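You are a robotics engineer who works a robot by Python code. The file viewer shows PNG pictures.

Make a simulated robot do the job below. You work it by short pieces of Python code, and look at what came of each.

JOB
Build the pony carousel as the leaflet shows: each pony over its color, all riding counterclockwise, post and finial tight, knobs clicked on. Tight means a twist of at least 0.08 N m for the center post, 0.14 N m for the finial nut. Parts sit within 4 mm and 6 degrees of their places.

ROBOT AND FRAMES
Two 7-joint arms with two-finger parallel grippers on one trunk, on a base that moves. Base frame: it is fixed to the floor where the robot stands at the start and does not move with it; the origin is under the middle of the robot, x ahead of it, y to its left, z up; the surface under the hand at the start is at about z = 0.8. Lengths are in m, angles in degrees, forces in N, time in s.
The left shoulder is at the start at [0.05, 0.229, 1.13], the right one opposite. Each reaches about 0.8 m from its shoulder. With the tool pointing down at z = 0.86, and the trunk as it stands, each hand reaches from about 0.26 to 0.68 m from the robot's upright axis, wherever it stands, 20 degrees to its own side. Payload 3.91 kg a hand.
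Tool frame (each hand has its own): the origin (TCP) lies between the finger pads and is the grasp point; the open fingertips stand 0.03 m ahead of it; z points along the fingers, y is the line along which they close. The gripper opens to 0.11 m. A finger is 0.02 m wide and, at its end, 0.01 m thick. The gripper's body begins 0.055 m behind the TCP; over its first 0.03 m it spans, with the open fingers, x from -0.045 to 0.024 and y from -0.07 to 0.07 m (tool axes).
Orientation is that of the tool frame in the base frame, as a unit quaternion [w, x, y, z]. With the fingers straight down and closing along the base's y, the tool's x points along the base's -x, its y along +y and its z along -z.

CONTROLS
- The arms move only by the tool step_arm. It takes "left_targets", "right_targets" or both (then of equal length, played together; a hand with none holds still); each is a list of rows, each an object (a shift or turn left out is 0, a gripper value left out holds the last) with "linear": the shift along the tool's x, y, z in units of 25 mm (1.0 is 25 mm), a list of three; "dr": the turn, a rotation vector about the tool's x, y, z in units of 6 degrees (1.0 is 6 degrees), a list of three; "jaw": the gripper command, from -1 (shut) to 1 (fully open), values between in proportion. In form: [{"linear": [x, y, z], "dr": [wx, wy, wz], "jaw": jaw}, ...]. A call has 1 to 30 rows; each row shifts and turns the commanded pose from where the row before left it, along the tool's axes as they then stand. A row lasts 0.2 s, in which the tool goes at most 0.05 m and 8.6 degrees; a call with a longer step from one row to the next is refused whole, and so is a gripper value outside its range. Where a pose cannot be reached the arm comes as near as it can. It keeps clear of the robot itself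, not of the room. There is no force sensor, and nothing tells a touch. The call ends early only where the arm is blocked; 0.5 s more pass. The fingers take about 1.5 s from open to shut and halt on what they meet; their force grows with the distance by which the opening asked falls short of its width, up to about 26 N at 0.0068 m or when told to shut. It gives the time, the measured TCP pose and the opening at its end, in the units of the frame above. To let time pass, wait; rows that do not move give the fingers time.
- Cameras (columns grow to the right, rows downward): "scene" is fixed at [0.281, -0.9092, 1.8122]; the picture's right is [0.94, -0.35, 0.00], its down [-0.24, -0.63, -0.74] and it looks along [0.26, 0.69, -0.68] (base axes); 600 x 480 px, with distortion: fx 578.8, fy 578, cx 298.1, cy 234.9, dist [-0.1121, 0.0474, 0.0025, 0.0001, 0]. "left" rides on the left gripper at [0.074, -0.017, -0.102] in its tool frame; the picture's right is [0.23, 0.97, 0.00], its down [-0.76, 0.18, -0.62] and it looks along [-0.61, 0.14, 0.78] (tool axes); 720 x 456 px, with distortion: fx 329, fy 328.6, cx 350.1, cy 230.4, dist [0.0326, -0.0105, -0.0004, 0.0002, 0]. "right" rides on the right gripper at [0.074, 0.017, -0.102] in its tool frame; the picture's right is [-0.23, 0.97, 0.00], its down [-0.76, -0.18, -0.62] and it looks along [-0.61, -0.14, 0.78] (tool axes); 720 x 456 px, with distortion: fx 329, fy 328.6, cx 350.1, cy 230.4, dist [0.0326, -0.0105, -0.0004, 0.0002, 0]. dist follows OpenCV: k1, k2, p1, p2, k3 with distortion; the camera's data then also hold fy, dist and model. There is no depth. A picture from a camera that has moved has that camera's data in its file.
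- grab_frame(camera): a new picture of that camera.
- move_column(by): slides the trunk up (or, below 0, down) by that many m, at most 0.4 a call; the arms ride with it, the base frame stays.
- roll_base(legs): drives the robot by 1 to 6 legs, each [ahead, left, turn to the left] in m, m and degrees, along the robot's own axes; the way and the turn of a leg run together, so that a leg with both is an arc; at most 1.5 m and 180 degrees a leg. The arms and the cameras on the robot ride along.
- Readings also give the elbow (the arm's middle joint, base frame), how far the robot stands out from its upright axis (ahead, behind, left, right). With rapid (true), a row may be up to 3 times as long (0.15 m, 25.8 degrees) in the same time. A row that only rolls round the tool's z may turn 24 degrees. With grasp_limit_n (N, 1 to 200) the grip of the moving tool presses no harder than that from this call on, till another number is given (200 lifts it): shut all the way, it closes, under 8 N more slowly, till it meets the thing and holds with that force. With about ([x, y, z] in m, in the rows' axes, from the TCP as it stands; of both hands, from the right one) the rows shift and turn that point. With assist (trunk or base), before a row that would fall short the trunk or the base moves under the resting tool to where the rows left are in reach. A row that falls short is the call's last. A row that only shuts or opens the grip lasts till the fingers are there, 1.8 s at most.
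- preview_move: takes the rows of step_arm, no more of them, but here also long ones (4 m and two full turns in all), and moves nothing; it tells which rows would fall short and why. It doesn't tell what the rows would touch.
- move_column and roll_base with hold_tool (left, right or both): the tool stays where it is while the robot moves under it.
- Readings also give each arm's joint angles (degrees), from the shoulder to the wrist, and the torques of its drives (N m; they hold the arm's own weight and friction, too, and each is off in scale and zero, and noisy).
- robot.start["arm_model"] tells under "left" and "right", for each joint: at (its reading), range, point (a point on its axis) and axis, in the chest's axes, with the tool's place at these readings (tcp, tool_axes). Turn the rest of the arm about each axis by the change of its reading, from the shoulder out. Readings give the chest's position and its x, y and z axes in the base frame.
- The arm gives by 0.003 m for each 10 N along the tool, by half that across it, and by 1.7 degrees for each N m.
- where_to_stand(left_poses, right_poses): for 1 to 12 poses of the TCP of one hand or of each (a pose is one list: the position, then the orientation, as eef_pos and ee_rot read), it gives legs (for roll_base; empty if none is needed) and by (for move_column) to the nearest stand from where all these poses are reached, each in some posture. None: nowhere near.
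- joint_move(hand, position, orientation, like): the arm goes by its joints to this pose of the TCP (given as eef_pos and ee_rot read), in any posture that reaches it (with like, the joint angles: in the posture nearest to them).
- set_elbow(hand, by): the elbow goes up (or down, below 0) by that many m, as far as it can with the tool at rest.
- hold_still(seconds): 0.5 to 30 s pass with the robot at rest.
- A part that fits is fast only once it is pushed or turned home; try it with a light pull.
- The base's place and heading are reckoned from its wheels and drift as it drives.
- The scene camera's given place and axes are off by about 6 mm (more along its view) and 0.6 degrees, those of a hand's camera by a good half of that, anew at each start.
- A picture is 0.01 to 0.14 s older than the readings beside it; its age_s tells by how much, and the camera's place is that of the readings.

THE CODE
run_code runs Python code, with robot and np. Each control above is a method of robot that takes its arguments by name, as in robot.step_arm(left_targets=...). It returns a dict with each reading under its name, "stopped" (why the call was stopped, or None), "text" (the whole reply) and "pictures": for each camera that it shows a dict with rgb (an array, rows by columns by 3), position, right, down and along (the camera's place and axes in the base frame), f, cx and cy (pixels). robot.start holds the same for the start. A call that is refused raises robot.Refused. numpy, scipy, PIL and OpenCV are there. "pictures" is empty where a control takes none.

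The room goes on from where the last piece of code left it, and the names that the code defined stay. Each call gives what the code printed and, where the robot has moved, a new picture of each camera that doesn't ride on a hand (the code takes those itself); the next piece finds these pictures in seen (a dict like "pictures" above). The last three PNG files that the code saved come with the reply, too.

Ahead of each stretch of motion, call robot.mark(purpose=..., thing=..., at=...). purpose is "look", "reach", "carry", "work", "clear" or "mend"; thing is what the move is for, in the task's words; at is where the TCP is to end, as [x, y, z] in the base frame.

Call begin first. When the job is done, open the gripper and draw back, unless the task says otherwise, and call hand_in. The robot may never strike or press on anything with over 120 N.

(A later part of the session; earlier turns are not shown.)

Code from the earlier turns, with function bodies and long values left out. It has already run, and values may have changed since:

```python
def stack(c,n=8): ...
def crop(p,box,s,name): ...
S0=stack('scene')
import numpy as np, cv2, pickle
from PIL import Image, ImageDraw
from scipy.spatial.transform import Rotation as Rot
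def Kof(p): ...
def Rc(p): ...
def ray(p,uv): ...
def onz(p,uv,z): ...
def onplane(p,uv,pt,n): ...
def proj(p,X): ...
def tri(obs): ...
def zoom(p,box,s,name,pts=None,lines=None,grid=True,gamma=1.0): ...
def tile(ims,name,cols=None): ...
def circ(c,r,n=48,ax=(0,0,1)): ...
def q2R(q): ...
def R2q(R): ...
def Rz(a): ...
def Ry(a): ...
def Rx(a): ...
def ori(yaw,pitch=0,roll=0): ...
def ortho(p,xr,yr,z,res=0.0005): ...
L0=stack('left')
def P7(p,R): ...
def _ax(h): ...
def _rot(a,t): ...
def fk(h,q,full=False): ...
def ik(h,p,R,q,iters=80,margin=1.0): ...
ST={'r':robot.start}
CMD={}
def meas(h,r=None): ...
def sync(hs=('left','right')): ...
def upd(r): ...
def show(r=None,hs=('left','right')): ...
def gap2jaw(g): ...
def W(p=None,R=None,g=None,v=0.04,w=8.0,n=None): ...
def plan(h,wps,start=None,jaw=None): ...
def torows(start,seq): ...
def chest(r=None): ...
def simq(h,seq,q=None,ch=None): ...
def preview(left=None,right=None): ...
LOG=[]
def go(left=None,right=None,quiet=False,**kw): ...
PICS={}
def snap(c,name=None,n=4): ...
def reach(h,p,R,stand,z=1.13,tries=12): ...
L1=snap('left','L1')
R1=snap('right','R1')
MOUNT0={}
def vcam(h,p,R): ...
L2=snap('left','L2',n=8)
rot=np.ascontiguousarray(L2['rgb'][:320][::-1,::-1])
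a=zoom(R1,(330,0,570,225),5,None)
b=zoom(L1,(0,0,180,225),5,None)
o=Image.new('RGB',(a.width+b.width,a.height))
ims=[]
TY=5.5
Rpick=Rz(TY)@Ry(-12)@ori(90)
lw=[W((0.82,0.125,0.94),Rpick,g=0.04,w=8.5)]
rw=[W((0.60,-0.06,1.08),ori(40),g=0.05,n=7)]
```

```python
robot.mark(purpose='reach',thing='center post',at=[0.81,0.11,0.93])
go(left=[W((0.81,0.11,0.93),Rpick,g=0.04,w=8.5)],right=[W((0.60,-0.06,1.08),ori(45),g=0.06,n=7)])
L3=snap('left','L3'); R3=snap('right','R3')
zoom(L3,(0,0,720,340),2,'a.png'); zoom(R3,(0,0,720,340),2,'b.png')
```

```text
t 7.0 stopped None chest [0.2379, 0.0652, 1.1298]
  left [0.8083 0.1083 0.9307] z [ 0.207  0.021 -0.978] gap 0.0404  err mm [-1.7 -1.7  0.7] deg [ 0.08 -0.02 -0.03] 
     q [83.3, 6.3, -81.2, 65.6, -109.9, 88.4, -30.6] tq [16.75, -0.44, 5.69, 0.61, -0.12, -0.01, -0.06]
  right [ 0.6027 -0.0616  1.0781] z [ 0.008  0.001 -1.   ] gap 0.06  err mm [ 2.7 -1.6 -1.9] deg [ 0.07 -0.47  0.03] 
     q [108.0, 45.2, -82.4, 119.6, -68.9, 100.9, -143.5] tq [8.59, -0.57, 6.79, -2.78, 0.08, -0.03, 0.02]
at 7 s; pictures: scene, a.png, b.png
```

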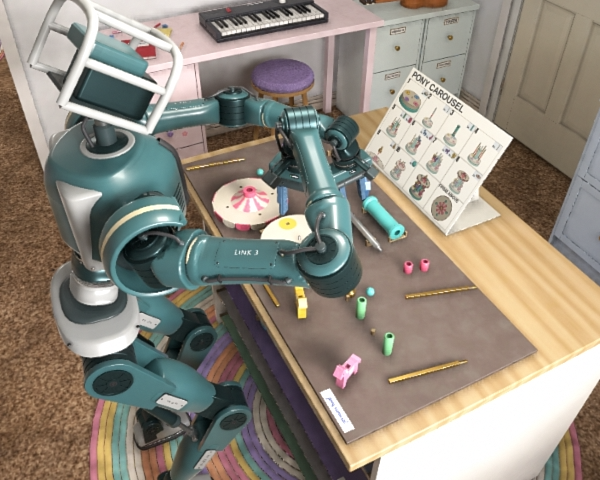

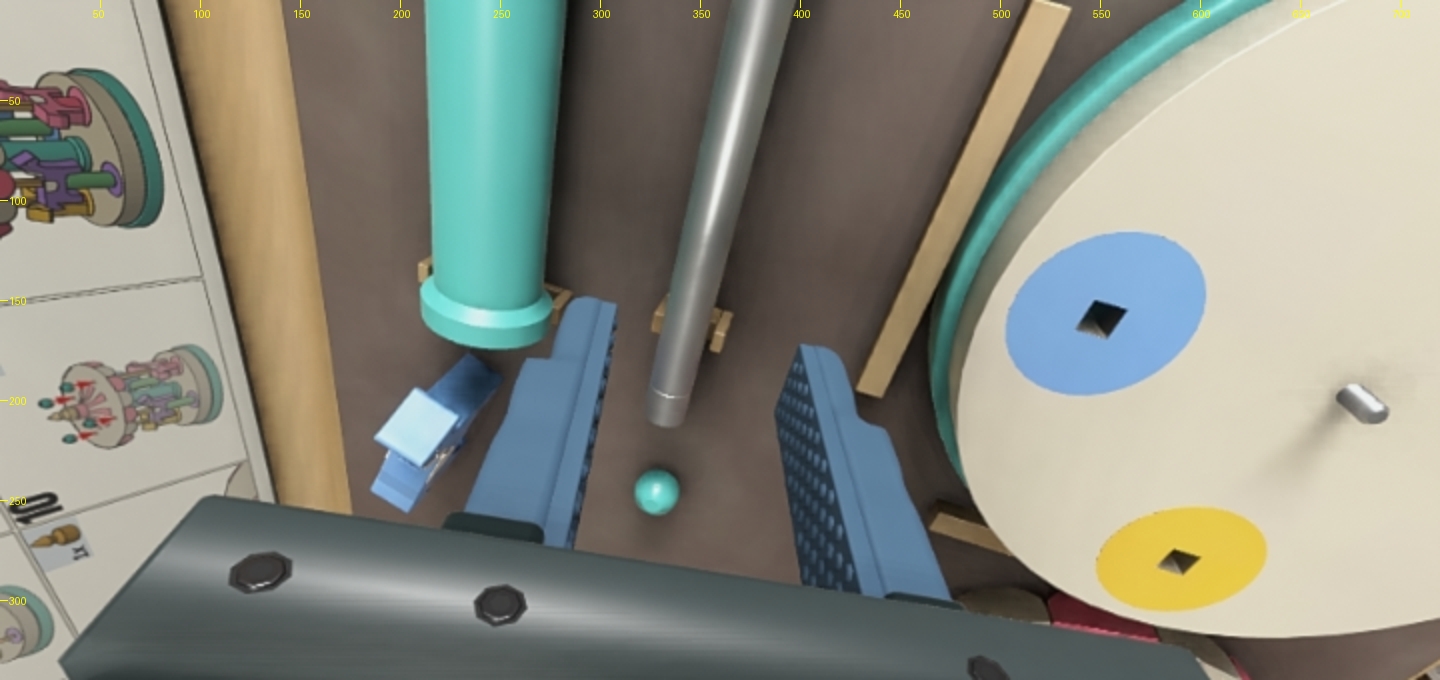

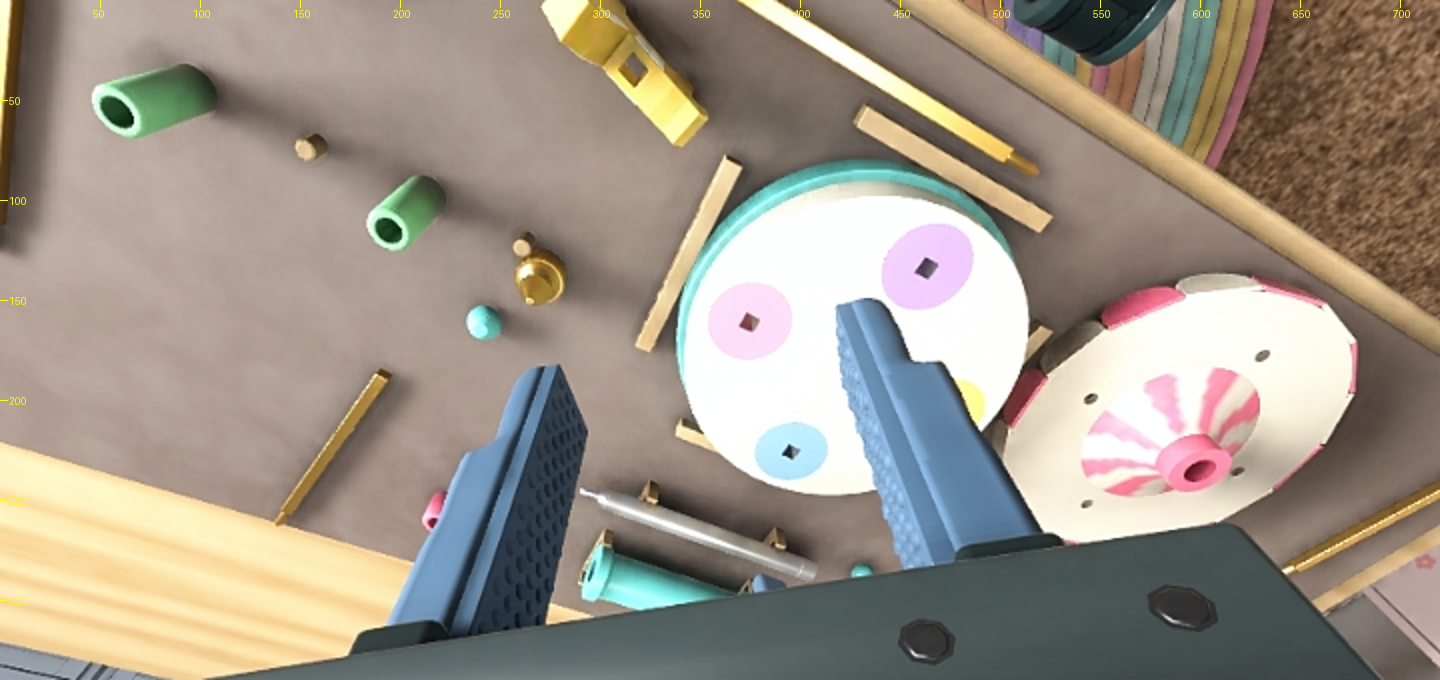

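```python
vis=r'''
from scipy.optimize import least_squares
from scipy.ndimage import map_coordinates, gaussian_filter1d
def fimg(p):
    if '_f' not in p: p['_f']=cv2.GaussianBlur(p['rgb'].astype(np.float32),(0,0),0.5)
    return p['_f']
def edges(p,uv,nrm,k=3.0,want=None):
    """sub-pixel strongest colour edge along normals; want: colour step direction (outside-inside)"""
    I=fimg(p); s=np.arange(-k-1,k+1.01,0.25); pts=uv[:,None,:]+s[None,:,None]*nrm[:,None,:]
    v=np.stack([map_coordinates(I[...,c],[pts[...,1],pts[...,0]],order=1,mode='nearest') for c in range(3)],-1)
    g=gaussian_filter1d(v,1.5,axis=1,order=1)*4
    g=np.linalg.norm(g,axis=2) if want is None else np.maximum(g@(np.array(want,float)/np.linalg.norm(want)),0)
    gi=g.copy(); gi[:,:4]=0; gi[:,-4:]=0; i=gi.argmax(1); i=np.clip(i,4,len(s)-5)
    idx=i[:,None]+np.arange(-4,5); w=np.take_along_axis(g,idx,1); st=w[:,4].copy(); w=np.maximum(w-0.5*st[:,None],0)+1e-9
    off=(w*s[idx]).sum(1)/w.sum(1)
    H,Wd=I.shape[:2]; ok=(uv[:,0]>2)&(uv[:,0]<Wd-3)&(uv[:,1]>2)&(uv[:,1]<H-3)
    return off,st*ok
def hull_mask(p,boxes,pad=2):
    m=np.zeros(p['rgb'].shape[:2],np.uint8)
    for B in boxes:
        cv2.fillConvexPoly(m,cv2.convexHull(np.round(proj(p,B)).astype(np.int32)),1)
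    return cv2.dilate(m,np.ones((2*pad+1,2*pad+1),np.uint8))
def box8(x,y,z): return np.array([[a,b,c] for a in x for b in y for c in z])
def selfmask(p):
    if p['cam']=='scene': return np.zeros(p['rgb'].shape[:2],np.uint8)
    h=p['cam']; g=p['gap'][h]/2; c=vcam(h,np.zeros(3),np.eye(3)); c['rgb']=p['rgb']; B=[box8((-0.045,0.0245),(-0.055,0.055),(-0.054,-0.06))]
    for s in (-1,1):
        B.append(box8((-0.0105,0.0105),(s*g,s*(g+0.011)),(0.031,-0.055))); B.append(box8((-0.0105,0.0105),(s*g,s*(g+0.018)),(0.008,-0.055)))
    m=hull_mask(c,B,3); m[330:]=1; return m
def fit_model(pics,model,x0,ks=(4,2.5,1.5),prior=None,minst=5,mask=True,fs=0.4):
    """model(x,pic)-> list of 3D polylines (each N x 3) or (polyline,want). Fits x to image edges."""
    x=np.array(x0,float); xi=x.copy()
    def cur(x,p):
        out=[];wants=[]
        for L in model(x,p):
            w=None
            if isinstance(L,tuple): L,w=L
            out.append(proj(p,L)); wants.append(w)
        return out,wants
    for k in ks:
        T=[]
        for p in pics:
            if '_m' not in p: p['_m']=selfmask(p)
            cs,ws=cur(x,p); E=[];N=[];OK=[]
            for uv,w in zip(cs,ws):
                t=np.gradient(uv,axis=0); t/=np.linalg.norm(t,axis=1)[:,None]+1e-12; n=np.c_[t[:,1],-t[:,0]]
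                off,st=edges(p,uv,n,k,w); ok=st>minst
                if mask:
                    ij=np.clip(np.round(uv).astype(int),0,np.array(p['_m'].shape[::-1])-1); ok&=p['_m'][ij[:,1],ij[:,0]]==0
                E.append(uv+off[:,None]*n); N.append(n); OK.append(ok)
            T.append((np.concatenate(E),np.concatenate(N),np.concatenate(OK)) if E else None)
        def res(x):
            r=[(((np.concatenate(cur(x,p)[0])-t[0])*t[1]).sum(1))[t[2]] for p,t in zip(pics,T) if t is not None]
            if prior is not None: r.append(0.3*(x-xi)/np.array(prior))
            return np.concatenate(r)
        o=least_squares(res,x,loss='cauchy',f_scale=fs if k<3 else 1.0,x_scale='jac'); x=o.x
    r=o.fun; info=dict(n=len(r),mad=float(np.median(np.abs(r))),inl=float((np.abs(r)<0.7).mean()))
    return x,info
def basis(ax):
    ax=np.array(ax,float); ax=ax/np.linalg.norm(ax); a=np.cross(ax,[1,0,0] if abs(ax[0])<.9 else [0,1,0]); a/=np.linalg.norm(a); return a,np.cross(ax,a)
def fit_circle(p,X,r,ax=(0,0,1),ks=(5,3,1.5),rs=0.002,**kw):
    if ax is None: ax=X-p['position']
    a,b=basis(ax); f=lambda x,p:[circ(X+a*x[0]+b*x[1],x[2],60,ax)]
    x,info=fit_model([p],f,[0,0,r],ks=ks,prior=[1,1,rs],**kw); C=X+a*x[0]+b*x[1]
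    return proj(p,C),C,x[2],info
def blob(p,uv,rad=6,dark=True):
    I=fimg(p).mean(2); u,v=uv
    for _ in range(4):
        y,x=np.mgrid[int(v-rad-1):int(v+rad+2),int(u-rad-1):int(u+rad+2)]; d=np.hypot(x-u,y-v); V=I[y,x]
        bg=np.median(V[(d>rad-1)&(d<rad+1)]); w=(bg-V) if dark else (V-bg); w=np.clip(w,0,None)*(d<rad); w=np.clip(w/(0.5*w.max())-0.2,0,0.8)
        u,v=(w*x).sum()/w.sum(),(w*y).sum()/w.sum()
    return np.array([u,v])
'''
open('vis.py','w').write(vis); exec(vis)
OBS=[]
def addobs(pn,name,uv,s=0.3): 
    OBS[:]=[o for o in OBS if not(o[0]==pn and o[1]==name)]; OBS.append((pn,name,np.array(uv,float),s))
discs={'L0':{'purple':(91,115.3),'pink':(50,164)},'R0':{'purple':(510.8,128.3),'pink':(458,193),'yellow':(571.7,162)},'S0':{'purple':(274.5,247),'pink':(311.5,255.8),'yellow':(287.5,223.3),'blue':(322.7,231.3)},
 'R1':{'blue':(419,38)},'L3':{'blue':(550.5,159.5),'yellow':(589.5,280.5)},'R3':{'purple':(463,134),'pink':(374.5,161),'blue':(395.5,226)}}
for pn,d in discs.items():
    for nm,uv in d.items():
        p=PICS[pn]; c,C,r,info=fit_circle(p,onz(p,uv,0.845),0.0235,ks=(3,2,1.5)); addobs(pn,nm,c,0.2); print(pn,nm,c.round(1),C,round(r,4),info)
balls={'R0':{'kA':(376,246.7)},'R1':{'kA':(246.5,100),'kB':(544.3,100)},'R3':{'kA':(241.5,161)},'L1':{'kB':(157,107),'kC':(361,25),'kD':(409,216)},'L3':{'kB':(328,246)},'L0':{'kC':(390,215.4)},'S0':{'kA':(370.2,291.2),'kB':(333,199.7),'kD':(306,134.6)},'S1':{'kC':(260,171.5)}}
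for pn,d in balls.items():
    for nm,uv in d.items():
        p=PICS[pn]; c,C,r,info=fit_circle(p,onz(p,uv,0.812),0.009,None,ks=(2.5,2,1.5),mask=False); addobs(pn,nm,c,0.4); print(pn,nm,c.round(1),C,round(r,4),info)
```

```text
L0 purple [ 91.5 115.2] [0.5979 0.0613 0.845 ] 0.0233 {'n': 64, 'mad': 0.08120626332066462, 'inl': 1.0}
L0 pink [ 50.  164.1] [0.6712 0.0006 0.845 ] 0.0233 {'n': 64, 'mad': 0.09456285098362907, 'inl': 1.0}
R0 purple [510.8 128.3] [0.6046 0.0725 0.845 ] 0.0234 {'n': 37, 'mad': 0.06363877036012294, 'inl': 1.0}
R0 pink [458.1 192.7] [0.6792 0.0117 0.845 ] 0.0236 {'n': 55, 'mad': 0.07549297022263073, 'inl': 1.0}
R0 yellow [571.3 161.7] [0.6658 0.1467 0.845 ] 0.0237 {'n': 33, 'mad': 0.037294043242226925, 'inl': 1.0}
S0 purple [273.  247.7] [0.5795 0.0523 0.845 ] 0.0252 {'n': 64, 'mad': 0.38774502919240417, 'inl': 0.640625}
S0 pink [311.2 255.8] [ 0.6554 -0.0061  0.845 ] 0.0224 {'n': 64, 'mad': 0.050169647369838685, 'inl': 1.0}
S0 yellow [286.5 222.1] [0.6416 0.1287 0.845 ] 0.025 {'n': 64, 'mad': 0.4316838541660774, 'inl': 0.609375}
S0 blue [323.9 230.6] [0.7178 0.0659 0.845 ] 0.0249 {'n': 64, 'mad': 0.4364963174563975, 'inl': 0.609375}
R1 blue [419.1  38.1] [0.7251 0.0799 0.845 ] 0.0234 {'n': 64, 'mad': 0.054562692116759556, 'inl': 1.0}
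L3 blue [549.9 159.4] [0.7171 0.0817 0.845 ] 0.0235 {'n': 64, 'mad': 0.09363713204480316, 'inl': 1.0}
L3 yellow [588.4 280.6] [0.6435 0.1424 0.845 ] 0.0234 {'n': 64, 'mad': 0.050116731451266563, 'inl': 1.0}
R3 purple [462.9 133.8] [0.5931 0.0723 0.845 ] 0.0235 {'n': 53, 'mad': 0.06889936476391857, 'inl': 1.0}
R3 pink [374.5 160.9] [0.6674 0.0114 0.845 ] 0.0235 {'n': 64, 'mad': 0.09474036143382528, 'inl': 1.0}
R3 blue [395.1 225.6] [0.7288 0.086  0.845 ] 0.0235 {'n': 64, 'mad': 0.06435172471577894, 'inl': 1.0}
R0 kA [375.9 246.6] [ 0.777  -0.1141  0.8119] 0.0101 {'n': 64, 'mad': 0.09539944675740056, 'inl': 0.953125}
R1 kA [246.6 100.4] [ 0.7642 -0.1183  0.8121] 0.01 {'n': 64, 'mad': 0.11480914704966372, 'inl': 0.9375}
R1 kB [544.2  99.9] [0.8186 0.2294 0.8119] 0.0099 {'n': 64, 'mad': 0.19563985778542275, 'inl': 0.8125}
R3 kA [241.6 161. ] [ 0.7666 -0.1147  0.8119] 0.0099 {'n': 64, 'mad': 0.16111485100113754, 'inl': 0.796875}
L1 kB [155.8 108.2] [0.8159 0.2216 0.8131] 0.0087 {'n': 64, 'mad': 0.16747906894627979, 'inl': 0.84375}
L1 kC [360.7  25.5] [0.6678 0.4201 0.812 ] 0.0099 {'n': 64, 'mad': 0.1323106094900941, 'inl': 0.84375}
L1 kD [408.4 215.9] [0.8701 0.5617 0.8118] 0.0097 {'n': 64, 'mad': 0.2544555522597017, 'inl': 0.84375}
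L3 kB [328.  245.6] [0.8125 0.229  0.8118] 0.0096 {'n': 64, 'mad': 0.12639367725564515, 'inl': 0.953125}
L0 kC [389.9 215.3] [0.6735 0.421  0.8119] 0.0097 {'n': 64, 'mad': 0.17825593270694698, 'inl': 0.71875}
S0 kA [370.4 291.1] [ 0.7534 -0.1318  0.8121] 0.0085 {'n': 64, 'mad': 0.17868809911066497, 'inl': 1.0}
S0 kB [333.  199.2] [0.8047 0.2076 0.813 ] 0.0078 {'n': 64, 'mad': 0.09615181108238488, 'inl': 1.0}
S0 kD [306.2 134.4] [0.8546 0.5373 0.8126] 0.0084 {'n': 64, 'mad': 0.09116146411741789, 'inl': 1.0}
S1 kC [260.1 171.2] [0.658  0.4015 0.8126] 0.0081 {'n': 64, 'mad': 0.12736769990817814, 'inl': 1.0}
at 7 s; pictures: none, as the robot has not moved
```

```python
for nm,uv in discs['S0'].items():
    c,C,r,info=fit_circle(S0,onz(S0,uv,0.845),0.0225,ks=(1.2,1.0),rs=0.0003); addobs('S0',nm,c,0.3); print(nm,c.round(1),round(r,4),info['mad'])
addobs('L1','kB',(157.2,106.9),0.5)
holes={'L0':{'cF':(309.3,101.5),'cR':(251.5,149.5),'cB':(303.7,201),'cL':(359.5,163)},'R0':{'cR':(652.3,97.8),'cB':(704.3,133.2)},'R3':{'cR':(545,199),'cF':(631,177.5),'cB':(543.3,252)}}
for pn,d in holes.items():
    for nm,uv in d.items():
        c,C,r,info=fit_circle(PICS[pn],onz(PICS[pn],uv,0.83),0.0037,ks=(2,1.5)); addobs(pn,nm,c,0.3); print(pn,nm,c.round(1),C,round(r,4),round(info['mad'],2))
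rings={'R0':{'g1':(335,249),'g2':(266,267)},'R1':{'g1':(163.5,70),'g2':(66.5,97),'p1':(299.5,190),'p2':(302,215.5)},'R3':{'g1':(194,115),'g2':(58,56.5)},'S0':{'g1':(361.5,299.5),'g2':(389,335.5),'p1':(408.6,263.5),'p2':(425,261.8)}}
for pn,d in rings.items():
    for nm,uv in d.items():
        p=PICS[pn]; X=onz(p,uv,0.86 if nm[0]=='g' else 0.83)
        if pn=='S0': c=blob(p,uv,3); addobs(pn,nm,c,0.5); print(pn,nm,c.round(1)); continue
        c,C,r,info=fit_circle(p,X,0.0063,ks=(2,1.5,1.2),rs=0.0005); addobs(pn,nm,c,0.3); print(pn,nm,c.round(1),C,round(r,4),round(info['mad'],2))
ims=[]
for h,q in (('left',L3),('right',R3)):
    c=vcam(h,np.zeros(3),np.eye(3)); g=q['gap'][h]/2
    for s in (-1,1):
        pts=proj(c,[[0.01,s*g,0.03],[-0.01,s*g,0.03]]); m=pts[:2].mean(0)
        ims.append(zoom(q,(m[0]-25,m[1]-30,m[0]+25,m[1]+40),8,None,gamma=0.7))
tile(ims,'a.png')
tile([zoom(L3,(310,130,450,220),6,None),zoom(L3,(650,170,720,230),9,None)],'b.png')
```

```text
purple [274.4 247.1] 0.0222 0.08035116324732208
pink [311.2 255.8] 0.0224 0.05175153991216358
yellow [287.1 223.2] 0.0221 0.04904049125975632
blue [322.5 231.2] 0.0221 0.03737086770888083
L0 cF [309.2 101.7] [0.5348 0.2835 0.83  ] 0.0037 0.09
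L0 cR [251.5 149.7] [0.6062 0.2245 0.83  ] 0.0037 0.08
L0 cB [303.6 201.1] [0.665  0.2956 0.83  ] 0.0035 0.12
L0 cL [359.4 163. ] [0.5936 0.3548 0.83  ] 0.0035 0.08
R0 cR [652.4  98. ] [0.613  0.2284 0.83  ] 0.004 0.07
R0 cB [704.1 133.2] [0.6725 0.3009 0.83  ] 0.0038 0.13
R3 cR [545. 199.] [0.6044 0.2273 0.83  ] 0.004 0.05
R3 cF [630.8 177.5] [0.532  0.2865 0.83  ] 0.0039 0.08
R3 cB [543.3 252. ] [0.6645 0.3012 0.83  ] 0.0037 0.0
R0 g1 [334.7 249. ] [ 0.7254 -0.1685  0.86  ] 0.0059 0.09
R0 g2 [265.1 267. ] [ 0.7366 -0.2805  0.86  ] 0.0058 0.05
R1 g1 [163.4  70.2] [ 0.7125 -0.1723  0.86  ] 0.0062 0.06
R1 g2 [66.5 98.5] [ 0.7235 -0.2836  0.86  ] 0.0061 0.05
R1 p1 [299.1 190.6] [ 0.8844 -0.0832  0.83  ] 0.0061 0.05
R1 p2 [301.5 216. ] [ 0.9266 -0.0904  0.83  ] 0.0059 0.07
R3 g1 [193.8 114.9] [ 0.7142 -0.1687  0.86  ] 0.0062 0.06
R3 g2 [58.1 55.7] [ 0.7251 -0.2801  0.86  ] 0.0062 0.05
S0 g1 [361.6 299.5]
S0 g2 [389.1 335.6]
S0 p1 [408.4 263.3]
S0 p2 [425.2 260.9]
at 7 s; pictures: a.png, b.png
```

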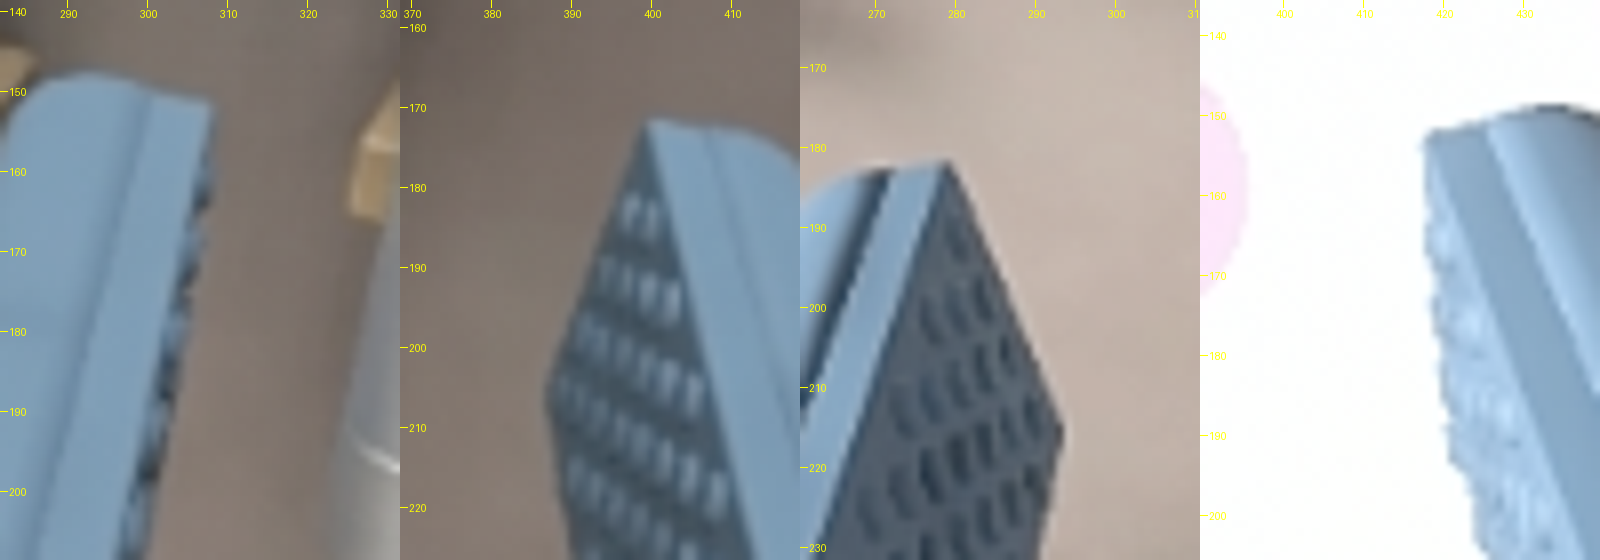

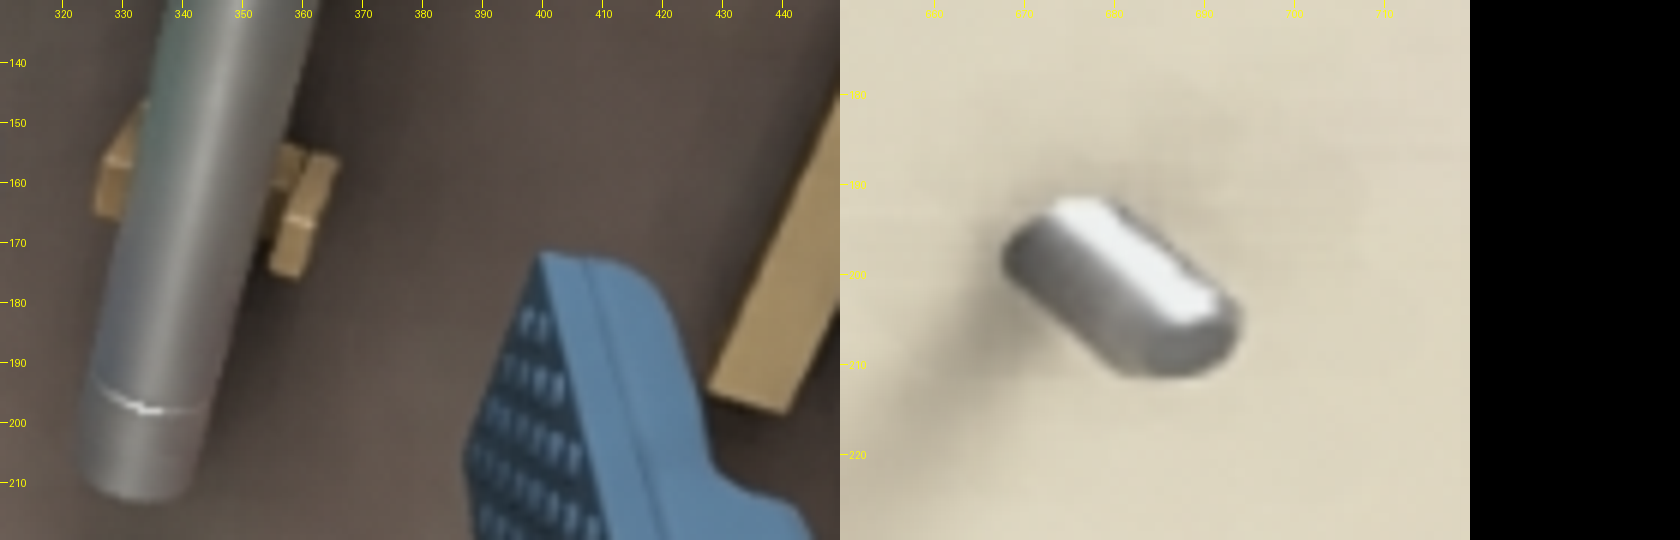

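```python
addobs('L3','railF',(427.3,195),.5); addobs('L3','railN',(440.7,198.8),.5); addobs('R1','railF',(474,62.4),.5); addobs('R1','railN',(473.6,53),.5); addobs('L1','railF',(61.8,28),.5); addobs('L1','railN',(58.8,17),.5)
FING=[('left',0.11,-1,1,(225.6,134.3)),('left',0.11,-1,-1,(226.0,175.5)),('left',0.11,1,1,(471.2,187.0)),('left',0.11,1,-1,(452.8,219.3)),
('right',0.11,-1,1,(227.7,192.7)),('right',0.11,-1,-1,(245.3,225.0)),('right',0.11,1,1,(478.2,139.3)),('right',0.11,1,-1,(478.0,179.8)),
('left',0.0402,-1,1,(307.9,151.4)),('left',0.0402,1,1,(399.3,171.5)),('left',0.0402,1,-1,(386.6,206)),('right',0.06,-1,1,(279,181.5)),('right',0.06,-1,-1,(293.5,215.5)),('right',0.06,1,1,(417.3,152.5))]
# nominal mount, averaged
for h in MOUNT0:
    ts=[];rs=[]
    for q in PICS.values():
        if q['cam']==h: p,R=q['tool'][h]; ts.append(R.T@(q['nom'][0]-p)); rs.append(R.T@q['nom'][1])
    print(h,np.mean(ts,0),np.std(ts,0))
def Mfrom(r,d,a):
    M=np.array([r,d,a]).T; U,_,Vt=np.linalg.svd(M); return U@Vt
ba=r'''
def nominal_mounts():
    for h in MOUNT0:
        ts=[];rs=[]
        for q in PICS.values():
            if q['cam']==h: p,R=q['tool'][h]; ts.append(R.T@(q['nom'][0]-p)); rs.append(R.T@q['nom'][1])
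        MOUNT0[h]=(np.mean(ts,0),Rot.from_matrix(rs).mean().as_matrix())
def toolof(q):
    """tool pose of the picture's own hand: mean of the TCP reading and the camera's reading"""
    h=q['cam']; p,R=q['tool'][h]; t,M=MOUNT0[h]; R2=q['nom'][1]@M.T
    Rm=Rot.from_matrix([R,R2]).mean().as_matrix(); p2=q['nom'][0]-Rm@t
    return (p+p2)/2,Rm
def setcam(q,pos,C): q.update(position=pos,right=C[:,0],down=C[:,1],along=C[:,2])
def rv(v): return cv2.Rodrigues(np.array(v,float))[0]
def recal(q):
    if q['cam']=='scene':
        if 'SCAM' in globals(): setcam(q,*SCAM)
        return
    if 'MOUNT' not in globals(): return
    p,R=toolof(q); t,M=MOUNT[q['cam']]; q['T']=(p,R); setcam(q,p+R@t,R@M); q.pop('_m',None)
def BA(sp=0.0004,sr=0.07,verbose=True,old=('L0','R0')):
    global MOUNT,SCAM,LM
    nominal_mounts()
    cnt={}
    for o in OBS: cnt.setdefault(o[1],set()).add(o[0])
    names=[n for n in cnt if len(cnt[n])>1]; obs=[o for o in OBS if o[1] in names]
    pn=sorted({o[0] for o in obs if PICS[o[0]]['cam']!='scene'}); T={k:toolof(PICS[k]) for k in pn}
    X0=np.array([tri([(PICS[o[0]],o[2]) for o in obs if o[1]==n])[0] for n in names])
    by={}
    for o in obs: by.setdefault(o[0],[]).append(o)
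    by={k:(np.array([names.index(o[1]) for o in v]),np.array([o[2] for o in v]),np.array([o[3] for o in v])) for k,v in by.items()}
    def un(x):
        m={h:(MOUNT0[h][0]+x[6*i:6*i+3],rv(x[6*i+3:6*i+6])@MOUNT0[h][1]) for i,h in enumerate(('left','right'))}
        sc=(S0['nom'][0]+x[12:15],rv(x[15:18])@S0['nom'][1]); cams={}
        for k in by:
            q={a:PICS[k][a] for a in ('f','fy','cx','cy','dist')}
            if k in T:
                d=x[24+6*pn.index(k):30+6*pn.index(k)]; p,R=T[k]; p=p+d[:3]; R=rv(d[3:])@R
                if k in old: G=rv([0,0,x[20]]); p=G@p+np.r_[x[18:20],0]; R=G@R
                t,M=m[PICS[k]['cam']]; setcam(q,p+R@t,R@M); q['T']=(p,R)
            else: setcam(q,*sc)
            cams[k]=q
        return m,sc,cams,x[24+6*len(pn):].reshape(-1,3)
    def res(x,parts=False):
        m,sc,cams,X=un(x); r=[((proj(cams[k],X[i])-uv)/s[:,None]).ravel() for k,(i,uv,s) in by.items()]; f=[]
        for h,g,sy,sx,uv in FING:
            q={a:L1[a] for a in ('f','fy','cx','cy','dist')}; setcam(q,*m[h]); f.append((proj(q,[sx*(0.01+x[21]),sy*(g/2+x[22]),0.03+x[23]])-uv)/0.4)
        pr=x[:24+6*len(pn)]/np.r_[([0.003]*3+[np.radians(.4)]*3)*2,[0.008]*3,[np.radians(.6)]*3,0.02,0.02,0.02,0.0007,0.0004,0.0005,([sp]*3+[np.radians(sr)]*3)*len(pn)]
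        if parts: return r,f,pr
        return np.concatenate(r+f+[pr])
    x0=np.r_[np.zeros(24+6*len(pn)),X0.ravel()]
    o=least_squares(res,x0,x_scale=0.001,loss='soft_l1',f_scale=2.0,diff_step=None); x=o.x; MOUNT,SCAM,cams,X=un(x); LM=dict(zip(names,X))
    sd=np.sqrt(np.diag(np.linalg.inv(o.jac.T@o.jac)))
    for q in PICS.values(): recal(q)
    for k in pn: setcam(PICS[k],cams[k]['position'],Rc(cams[k])); PICS[k]['T']=cams[k]['T']
    if verbose:
        for i,h in enumerate(('left','right','scene')): print(h,'dt mm',(x[6*i:6*i+3]*1e3).round(2),'+-',(sd[6*i:6*i+3]*1e3).round(2),'dr',np.degrees(x[6*i+3:6*i+6]).round(2),'+-',np.degrees(sd[6*i+3:6*i+6]).round(2))
        print('odo',x[18:21],'finger',(x[21:24]*1e3).round(2))
        r,f,pr=res(x,True)
        print({k:round(float(np.abs(a).max()),1) for k,a in zip(by,r)},'fing',np.abs(np.array(f)).max().round(1))
        if verbose>1:
            for i,k in enumerate(pn): print(' ',k,(x[24+6*i:27+6*i]*1e3).round(2),np.degrees(x[27+6*i:30+6*i]).round(2))
            for n in names: print(' ',n,LM[n])
'''
open('ba.py','w').write(ba); exec(ba)
BA(verbose=2)
```

```text
left [ 0.0732 -0.0174 -0.1012] [0.0002 0.0011 0.0005]
right [ 0.0731  0.018  -0.1011] [0.0007 0.0004 0.0002]
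left dt mm [ 2.78 -0.68 -2.13] +- [0.46 0.37 0.69] dr [-0.17 -0.27 -0.15] +- [0.12 0.15 0.08]
right dt mm [ 2.14 -1.61  1.49] +- [0.36 0.32 0.65] dr [-0.18  0.25 -0.06] +- [0.1  0.11 0.07]
scene dt mm [ 1.19  8.63 -0.35] +- [4.31 3.95 5.43] dr [ 0.36 -0.19 -0.12] +- [0.18 0.23 0.13]
odo [-0.0052 -0.0021 -0.0009] finger [-0.24  0.81 -0.01]
{'L0': 0.4, 'R0': 0.6, 'R1': 0.7, 'L3': 0.7, 'R3': 1.0, 'L1': 0.7, 'S0': 0.9, 'S1': 0.7} fing 2.6
  L0 [0.11 0.08 0.07] [ 0.02 -0.02  0.01]
  L1 [-0.1   0.   -0.04] [-0.    0.02  0.  ]
  L3 [-0.03 -0.32  0.03] [ 0.   -0.    0.02]
  R0 [-0.11 -0.08 -0.23] [0.01 0.03 0.02]
  R1 [0.39 0.07 0.12] [-0.02 -0.05  0.  ]
  R3 [-0.23  0.22  0.05] [ 0.    0.04 -0.01]
  purple [0.5891 0.0649 0.8536]
  pink [0.661  0.0057 0.8538]
  yellow [0.6484 0.137  0.8535]
  blue [0.7203 0.078  0.8534]
  kA [ 0.7597 -0.1165  0.8165]
  kB [0.8124 0.225  0.8176]
  kC [0.6661 0.4202 0.8174]
  kD [0.8675 0.5621 0.8161]
  cF [0.5294 0.2825 0.8303]
  cR [0.6015 0.2234 0.8304]
  cB [0.6605 0.2951 0.831 ]
  g1 [ 0.7087 -0.1694  0.8642]
  g2 [ 0.7195 -0.2787  0.864 ]
  p1 [ 0.8775 -0.0818  0.8339]
  p2 [ 0.9194 -0.0889  0.8333]
  railF [0.7588 0.1415 0.8192]
  railN [0.7493 0.1405 0.819 ]
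at 7 s; pictures: none, as the robot has not moved
```

```python
ba=ba.replace("0.0007,0.0004,0.0005","0.0007,0.002,0.0005"); open('ba.py','w').write(ba); exec(ba); BA()
CEN=np.mean([LM[k] for k in('purple','pink','yellow','blue')],0); print('CEN',CEN)
vis2=r'''
def sil(p,A,B,r,n=30):
    """two silhouette lines of a cylinder from A to B seen from p"""
    A=np.array(A,float);B=np.array(B,float); u=(B-A)/np.linalg.norm(B-A); d=p['position']-A; d=d-u*(d@u); D=np.linalg.norm(d); d/=D; s=np.cross(u,d)
    c=r/D; k=np.sqrt(1-c*c); t=np.linspace(0,1,n)[:,None]
    return [A+(B-A)*t+r*(c*d+sg*k*s) for sg in (1,-1)]
def arc(p,C,r,u,far=True,n=15,half=70):
    """part of the rim (centre C, axis u) on the side away from (far) or toward the camera"""
    u=np.array(u,float)/np.linalg.norm(u); d=p['position']-C; d=d-u*(d@u); d/=np.linalg.norm(d); s=np.cross(u,d)
    if far: d=-d
    t=np.radians(np.linspace(-half,half,n))[:,None]; return C+r*(np.cos(t)*d+np.sin(t)*s)
def overlay(p,Ls,box=None,s=4,name=None,pad=15,gamma=1.0):
    U=[proj(p,L[0] if isinstance(L,tuple) else L) for L in Ls]
    if box is None:
        A=np.concatenate(U); H,Wd=p['rgb'].shape[:2]; box=(max(0,A[:,0].min()-pad),max(0,A[:,1].min()-pad),min(Wd,A[:,0].max()+pad),min(H,A[:,1].max()+pad))
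    return zoom(p,box,s,name,lines=U,gamma=gamma)
def hcat(ims,name):
    o=Image.new('RGB',(sum(i.width for i in ims),max(i.height for i in ims))); x=0
    for i in ims: o.paste(i,(x,0)); x+=i.width
    o.save(name)
'''
open('vis2.py','w').write(vis2); exec(vis2)
A,e=tri([(L1,(105.3,104)),(R1,(503,117.8))]); B,e2=tri([(R1,(344,155.8)),(R3,(290,245))]); print(A,e,B,e2,np.linalg.norm(A-B))
def mpost(x,p):
    a=np.array([x[0],A[1],x[1]]); b=np.array([x[2],B[1],x[3]]); return sil(p,a+(b-a)*0.1,a+(b-a)*0.85,x[4],50)
x,info=fit_model([L3,R1,L1,R3],mpost,[A[0],A[2],B[0],B[2],0.007]); print(x,info); POST=(np.array([x[0],A[1],x[1]]),np.array([x[2],B[1],x[3]]),x[4])
def mstud(x,p):
    a=np.array([x[0],x[1],CEN[2]]); b=a+[0,0,x[2]]; return sil(p,a+[0,0,.001],b-[0,0,.001],x[3],10)+[arc(p,b,x[3],(0,0,1),True),arc(p,a,x[3],(0,0,1),False)]
x,info=fit_model([L3,L0],mstud,[CEN[0],CEN[1],0.011,0.003],ks=(2.5,1.5,1.2)); print('stud',x,info)
hcat([overlay(L3,mstud(x,L3),s=8),overlay(L3,sil(L3,*POST),s=2),overlay(R1,sil(R1,*POST),s=4)],'a.png')
```

```text
left dt mm [ 2.9  -0.71 -2.32] +- [0.46 0.37 0.69] dr [-0.17 -0.27 -0.16] +- [0.12 0.15 0.08]
right dt mm [ 2.25 -1.56  1.31] +- [0.36 0.32 0.65] dr [-0.17  0.25 -0.05] +- [0.1  0.11 0.07]
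scene dt mm [ 1.07  8.48 -0.18] +- [4.3  3.94 5.43] dr [ 0.36 -0.2  -0.12] +- [0.18 0.23 0.13]
odo [-0.0052 -0.0022 -0.0009] finger [-0.23  0.88 -0.  ]
{'L0': 0.4, 'R0': 0.6, 'R1': 0.7, 'L3': 0.7, 'R3': 1.0, 'L1': 0.7, 'S0': 0.9, 'S1': 0.7} fing 2.6
CEN [0.6547 0.0713 0.8537]
[0.821  0.1766 0.8291] [array([-0. ,  0.3]), array([-0. , -0.3])] [ 0.8377 -0.014   0.8322] [array([ 0.2, -0.2]), array([-0.2,  0.1])] 0.19133638830593253
[0.8209 0.829  0.8396 0.8285 0.0079] {'n': 326, 'mad': 0.13920738184004533, 'inl': 0.7852760736196319}
stud [0.6548 0.0716 0.0083 0.0027] {'n': 100, 'mad': 0.20462415346266905, 'inl': 0.85}
at 7 s; pictures: a.png
```

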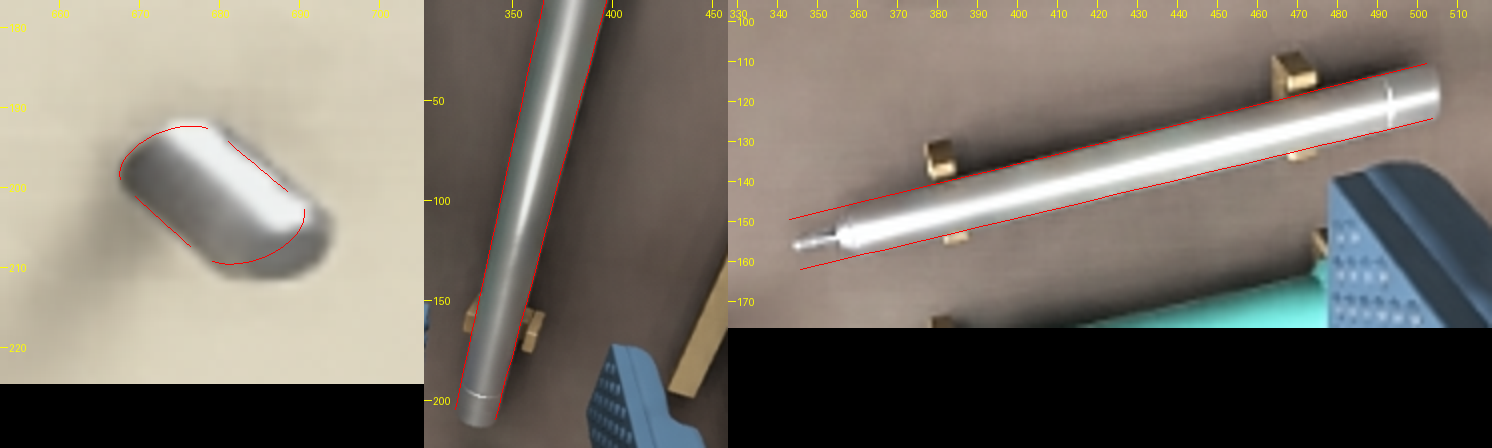

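```python
up=(POST[1]-POST[0]); up/=np.linalg.norm(up)
G=POST[0]+up*0.072
yawp=np.degrees(np.arctan2(up[0],-up[1])); print(yawp)
Rpick=Rz(yawp)@Ry(-12)@ori(90)
pg=G-Rpick[:,2]*0.018
CMD['left']=L3['T']
robot.mark(purpose='reach',thing='center post',at=pg.tolist())
go(left=[W(pg-Rpick[:,2]*0.03,Rpick,v=0.03),W(pg,Rpick,v=0.015)])
q=snap('left','L4'); print(q['T'][0]-pg)
overlay(q,sil(q,*POST),box=(150,0,570,300),s=2.5,name='a.png')
```

```text
5.606791263207298
t 8.2 stopped None chest [0.2379, 0.0652, 1.1298]
  left [0.8231 0.1053 0.8449] z [ 0.206  0.022 -0.978] gap 0.0404  err mm [-1.1  0.7 -1.5] deg [ 0.17  0.06 -0.29] 
     q [76.4, 2.4, -85.2, 55.5, -113.5, 78.9, -34.7] tq [17.36, -0.77, 5.24, 1.67, -0.28, -0.03, 0.07]
[-0.0004  0.0008 -0.0011]
at 8 s; pictures: scene, a.png
```

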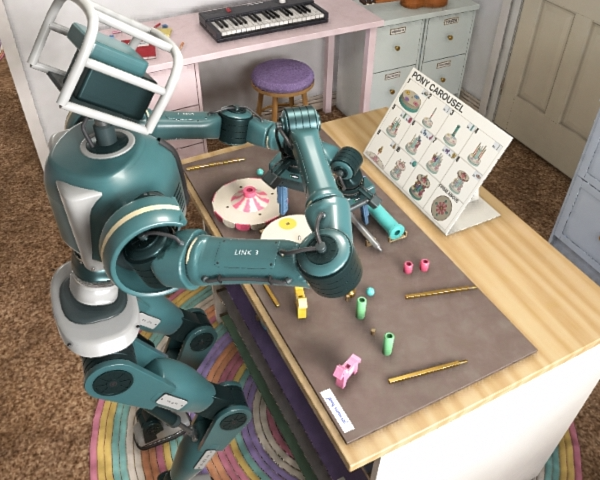

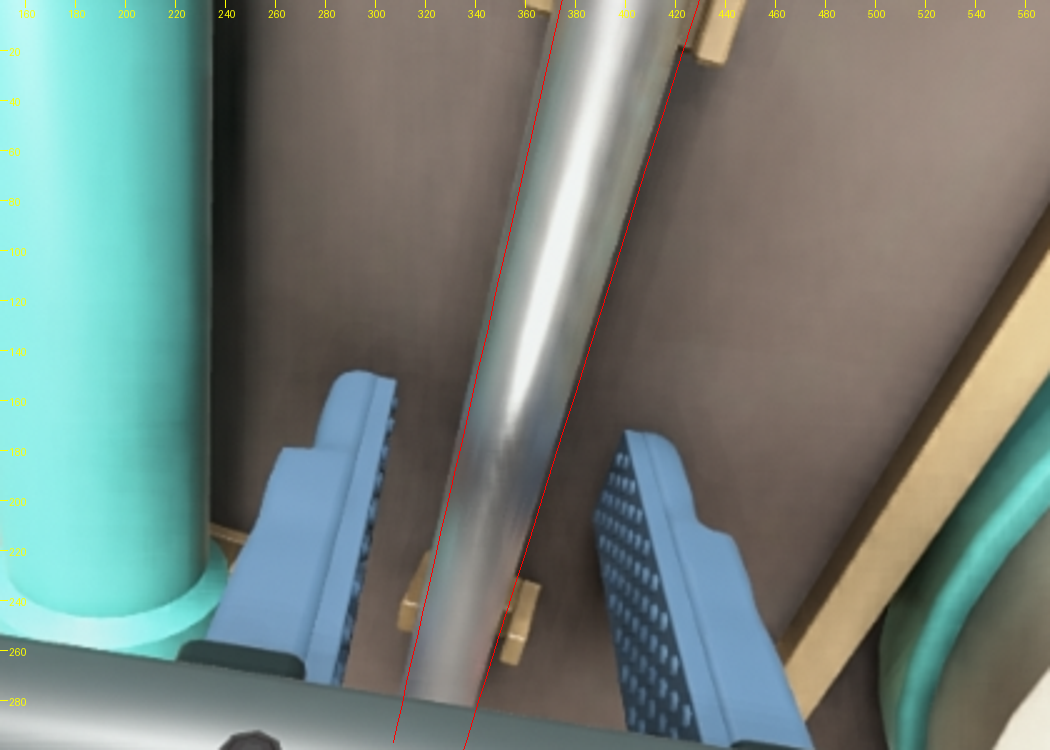

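```python
Rho=ori(-68,90,180); STUD=np.array([0.6548,0.0715,0.8537])
pho=STUD+[0,0,0.045+0.072]-Rho[:,2]*0.017
lw=[W(pg+[-0.01,0,0.05],Rpick,v=0.025),W(pg+[-0.05,0,0.10],Rot.from_matrix([Rpick,Rpick,Rpick,Rho]).mean().as_matrix()),W(pho,Rho)]
qs,es=simq('left',plan('left',lw)); print(qs[::3].round(),es.max())
robot.mark(purpose='carry',thing='center post',at=pho.tolist())
go(left=[W(g=0.0)])
if 0.011<ST['r']['left_finger_gap']<0.018:
    go(left=lw)
    q=snap('left','L5'); q2=snap('right','R5')
    zoom(q,(0,0,720,340),2,'a.png'); zoom(q2,(0,0,720,340),2,'b.png')
```

```text
[[  78.    3.  -84.   58. -113.   81.  -33.]
 [  80.   10.  -80.   71. -110.   83.  -28.]
 [  74.   23.  -71.   92. -106.   73.  -21.]
 [  61.   34.  -63.  107. -105.   53.  -18.]
 [  44.   41.  -58.  116. -100.   30.  -25.]] 8.055963891969081e-05
t 9.0 stopped None chest [0.2379, 0.0652, 1.1298]
  left [0.8231 0.1053 0.8453] z [ 0.207  0.021 -0.978] gap 0.0148  err mm [-1.1  0.7 -1.1] deg [ 0.1  -0.02 -0.3 ] 
     q [76.5, 2.4, -85.2, 55.5, -113.5, 78.9, -34.7] tq [17.06, -0.89, 5.34, 1.48, -0.09, -0.04, 0.05]
t 12.5 stopped None chest [0.238, 0.0652, 1.1298]
  left [0.6469 0.0906 0.9725] z [ 0.373 -0.928 -0.001] gap 0.0149  err mm [-1.5  3.3  1.8] deg [-0.04  0.22 -0.1 ] 
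     q [30.2, 40.6, -51.5, 118.7, -79.7, 18.2, -49.2] tq [10.83, 1.4, 5.27, 4.32, 0.26, -0.6, -0.06]
at 12 s; pictures: scene, a.png, b.png
```

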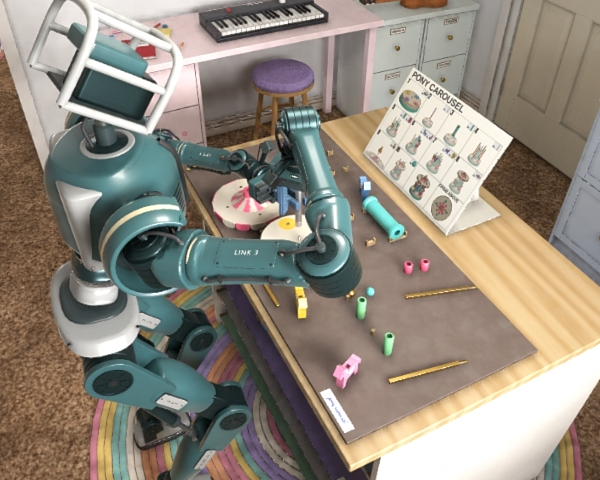

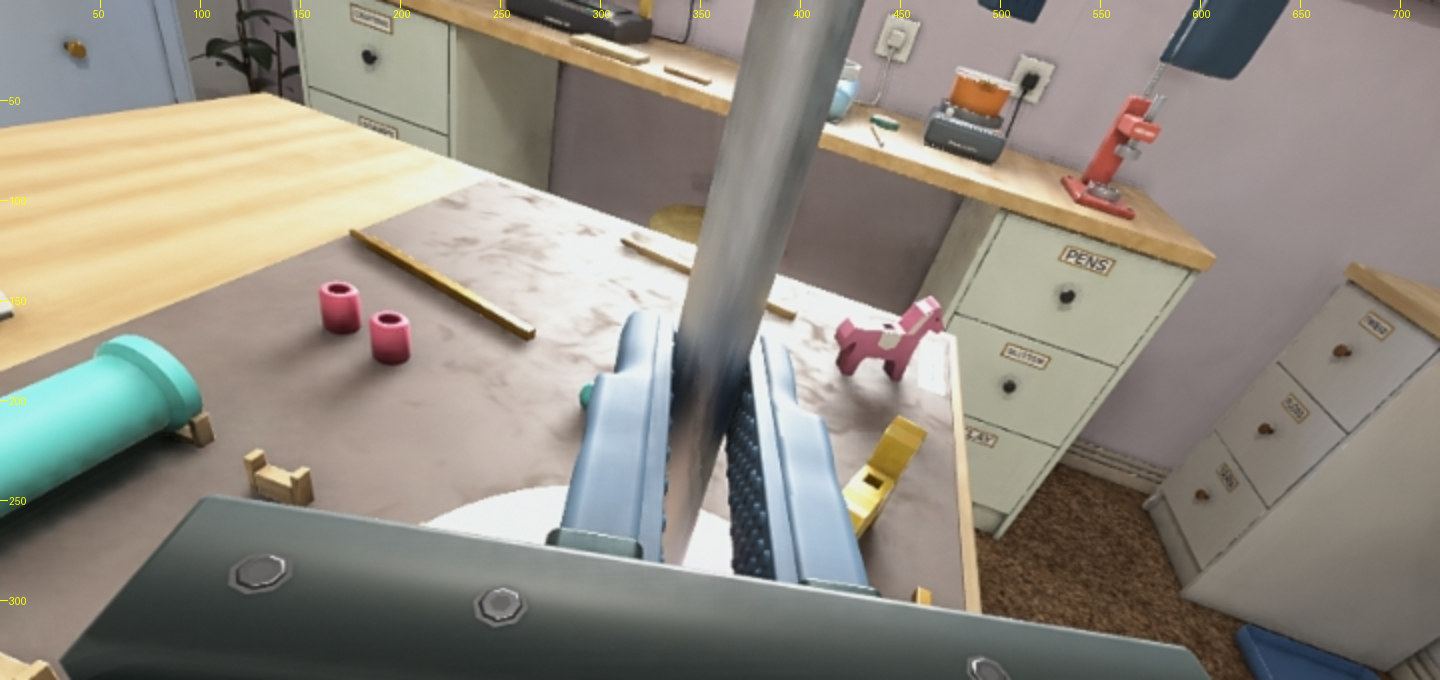

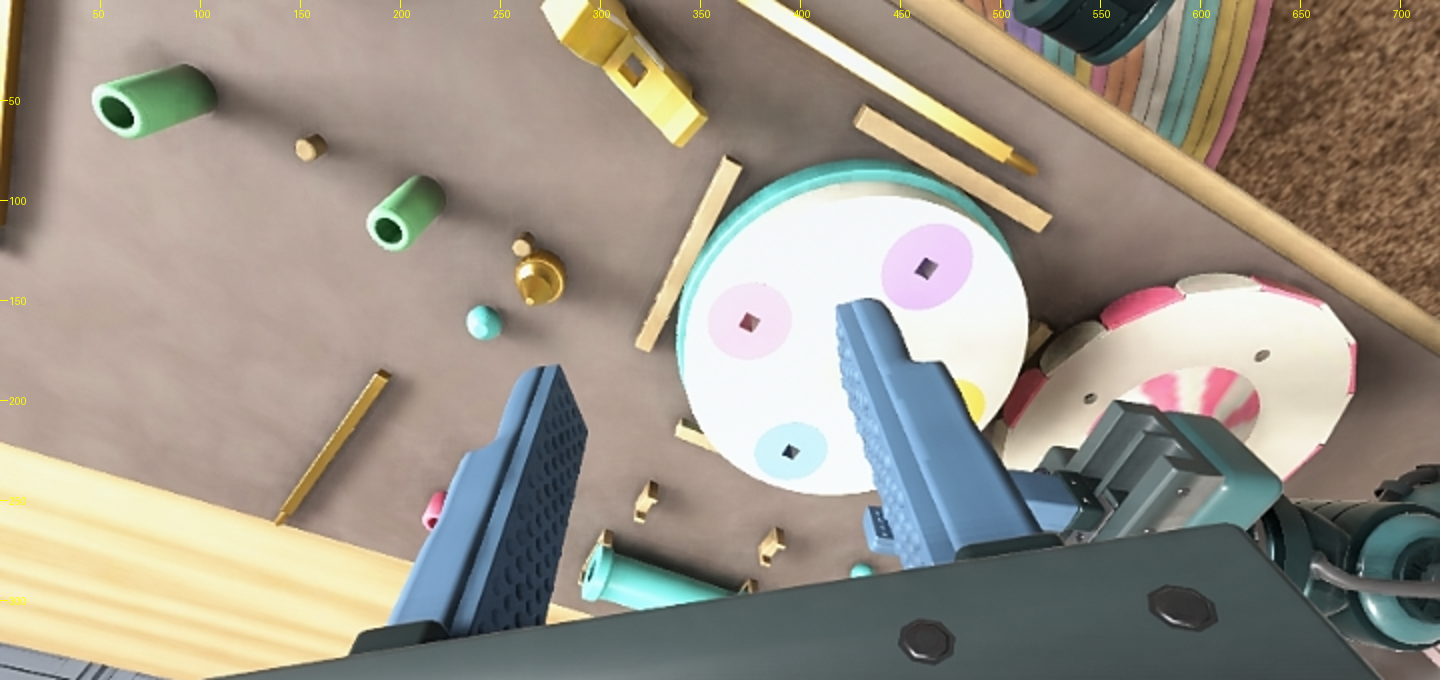

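```python
L5=PICS['L5']; p,R=L5['T']; print(p)
G5=p+R[:,2]*0.017
def mv(x,p): 
    a=np.array([x[0],x[1],G5[2]]); u=np.array([x[2],x[3],1]); return sil(p,a+u*0.015,a+u*0.068,0.008,40)+sil(p,a-u*0.03,a-u*0.015,0.008,8)[:1]
x,info=fit_model([L5],mv,[G5[0],G5[1],0,0],prior=[0.001,0.001,0.02,0.02]); print(G5,x,info)
def tl(h):
    """best estimate of the tool pose now (also syncs the command)"""
    q=snap(h,n=1); CMD[h]=q['T']; return q['T']
tl('right')
top=np.array([x[0],x[1],G5[2]])+np.array([x[2],x[3],1])*0.07
Rr=ori(45)
rw=[W(top+[-0.03,-0.035,0.02],Rr),W(top+[0,0,0.002],Rr,v=0.02)]
print(top); qs,es=simq('right',plan('right',rw)); print(qs[-1].round(),es.max())
robot.mark(purpose='reach',thing='center post (take it over by its top)',at=top.tolist())
go(right=rw)
R6=snap('right','R6'); L6=snap('left','L6'); print(R6['T'][0]-top)
zoom(R6,(0,0,720,340),2,'a.png'); zoom(L6,(200,0,600,240),3,'b.png')
```

```text
[0.647  0.0903 0.9721]
[0.6533 0.0745 0.9721] [ 0.6539  0.0733  0.0055 -0.0122] {'n': 83, 'mad': 0.15121016480444013, 'inl': 0.927710843373494}
[0.6543 0.0725 1.0421]
[ 104.   19.  -88.   98.  -76.   95. -142.] 9.784783367273525e-06
t 14.3 stopped None chest [0.2364, 0.0662, 1.1315]
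  right [0.6513 0.0738 1.0448] z [-0.002 -0.001 -1.   ] gap 0.06  err mm [-3.   1.3  0.7] deg [-0.04  0.11  0.18] 
     q [103.5, 19.0, -87.1, 97.5, -76.0, 95.6, -141.3] tq [11.7, 1.08, 7.6, -1.47, 0.06, -0.1, 0.14]
[-0.0022  0.0013  0.0036]
at 14 s; pictures: scene, a.png, b.png
```

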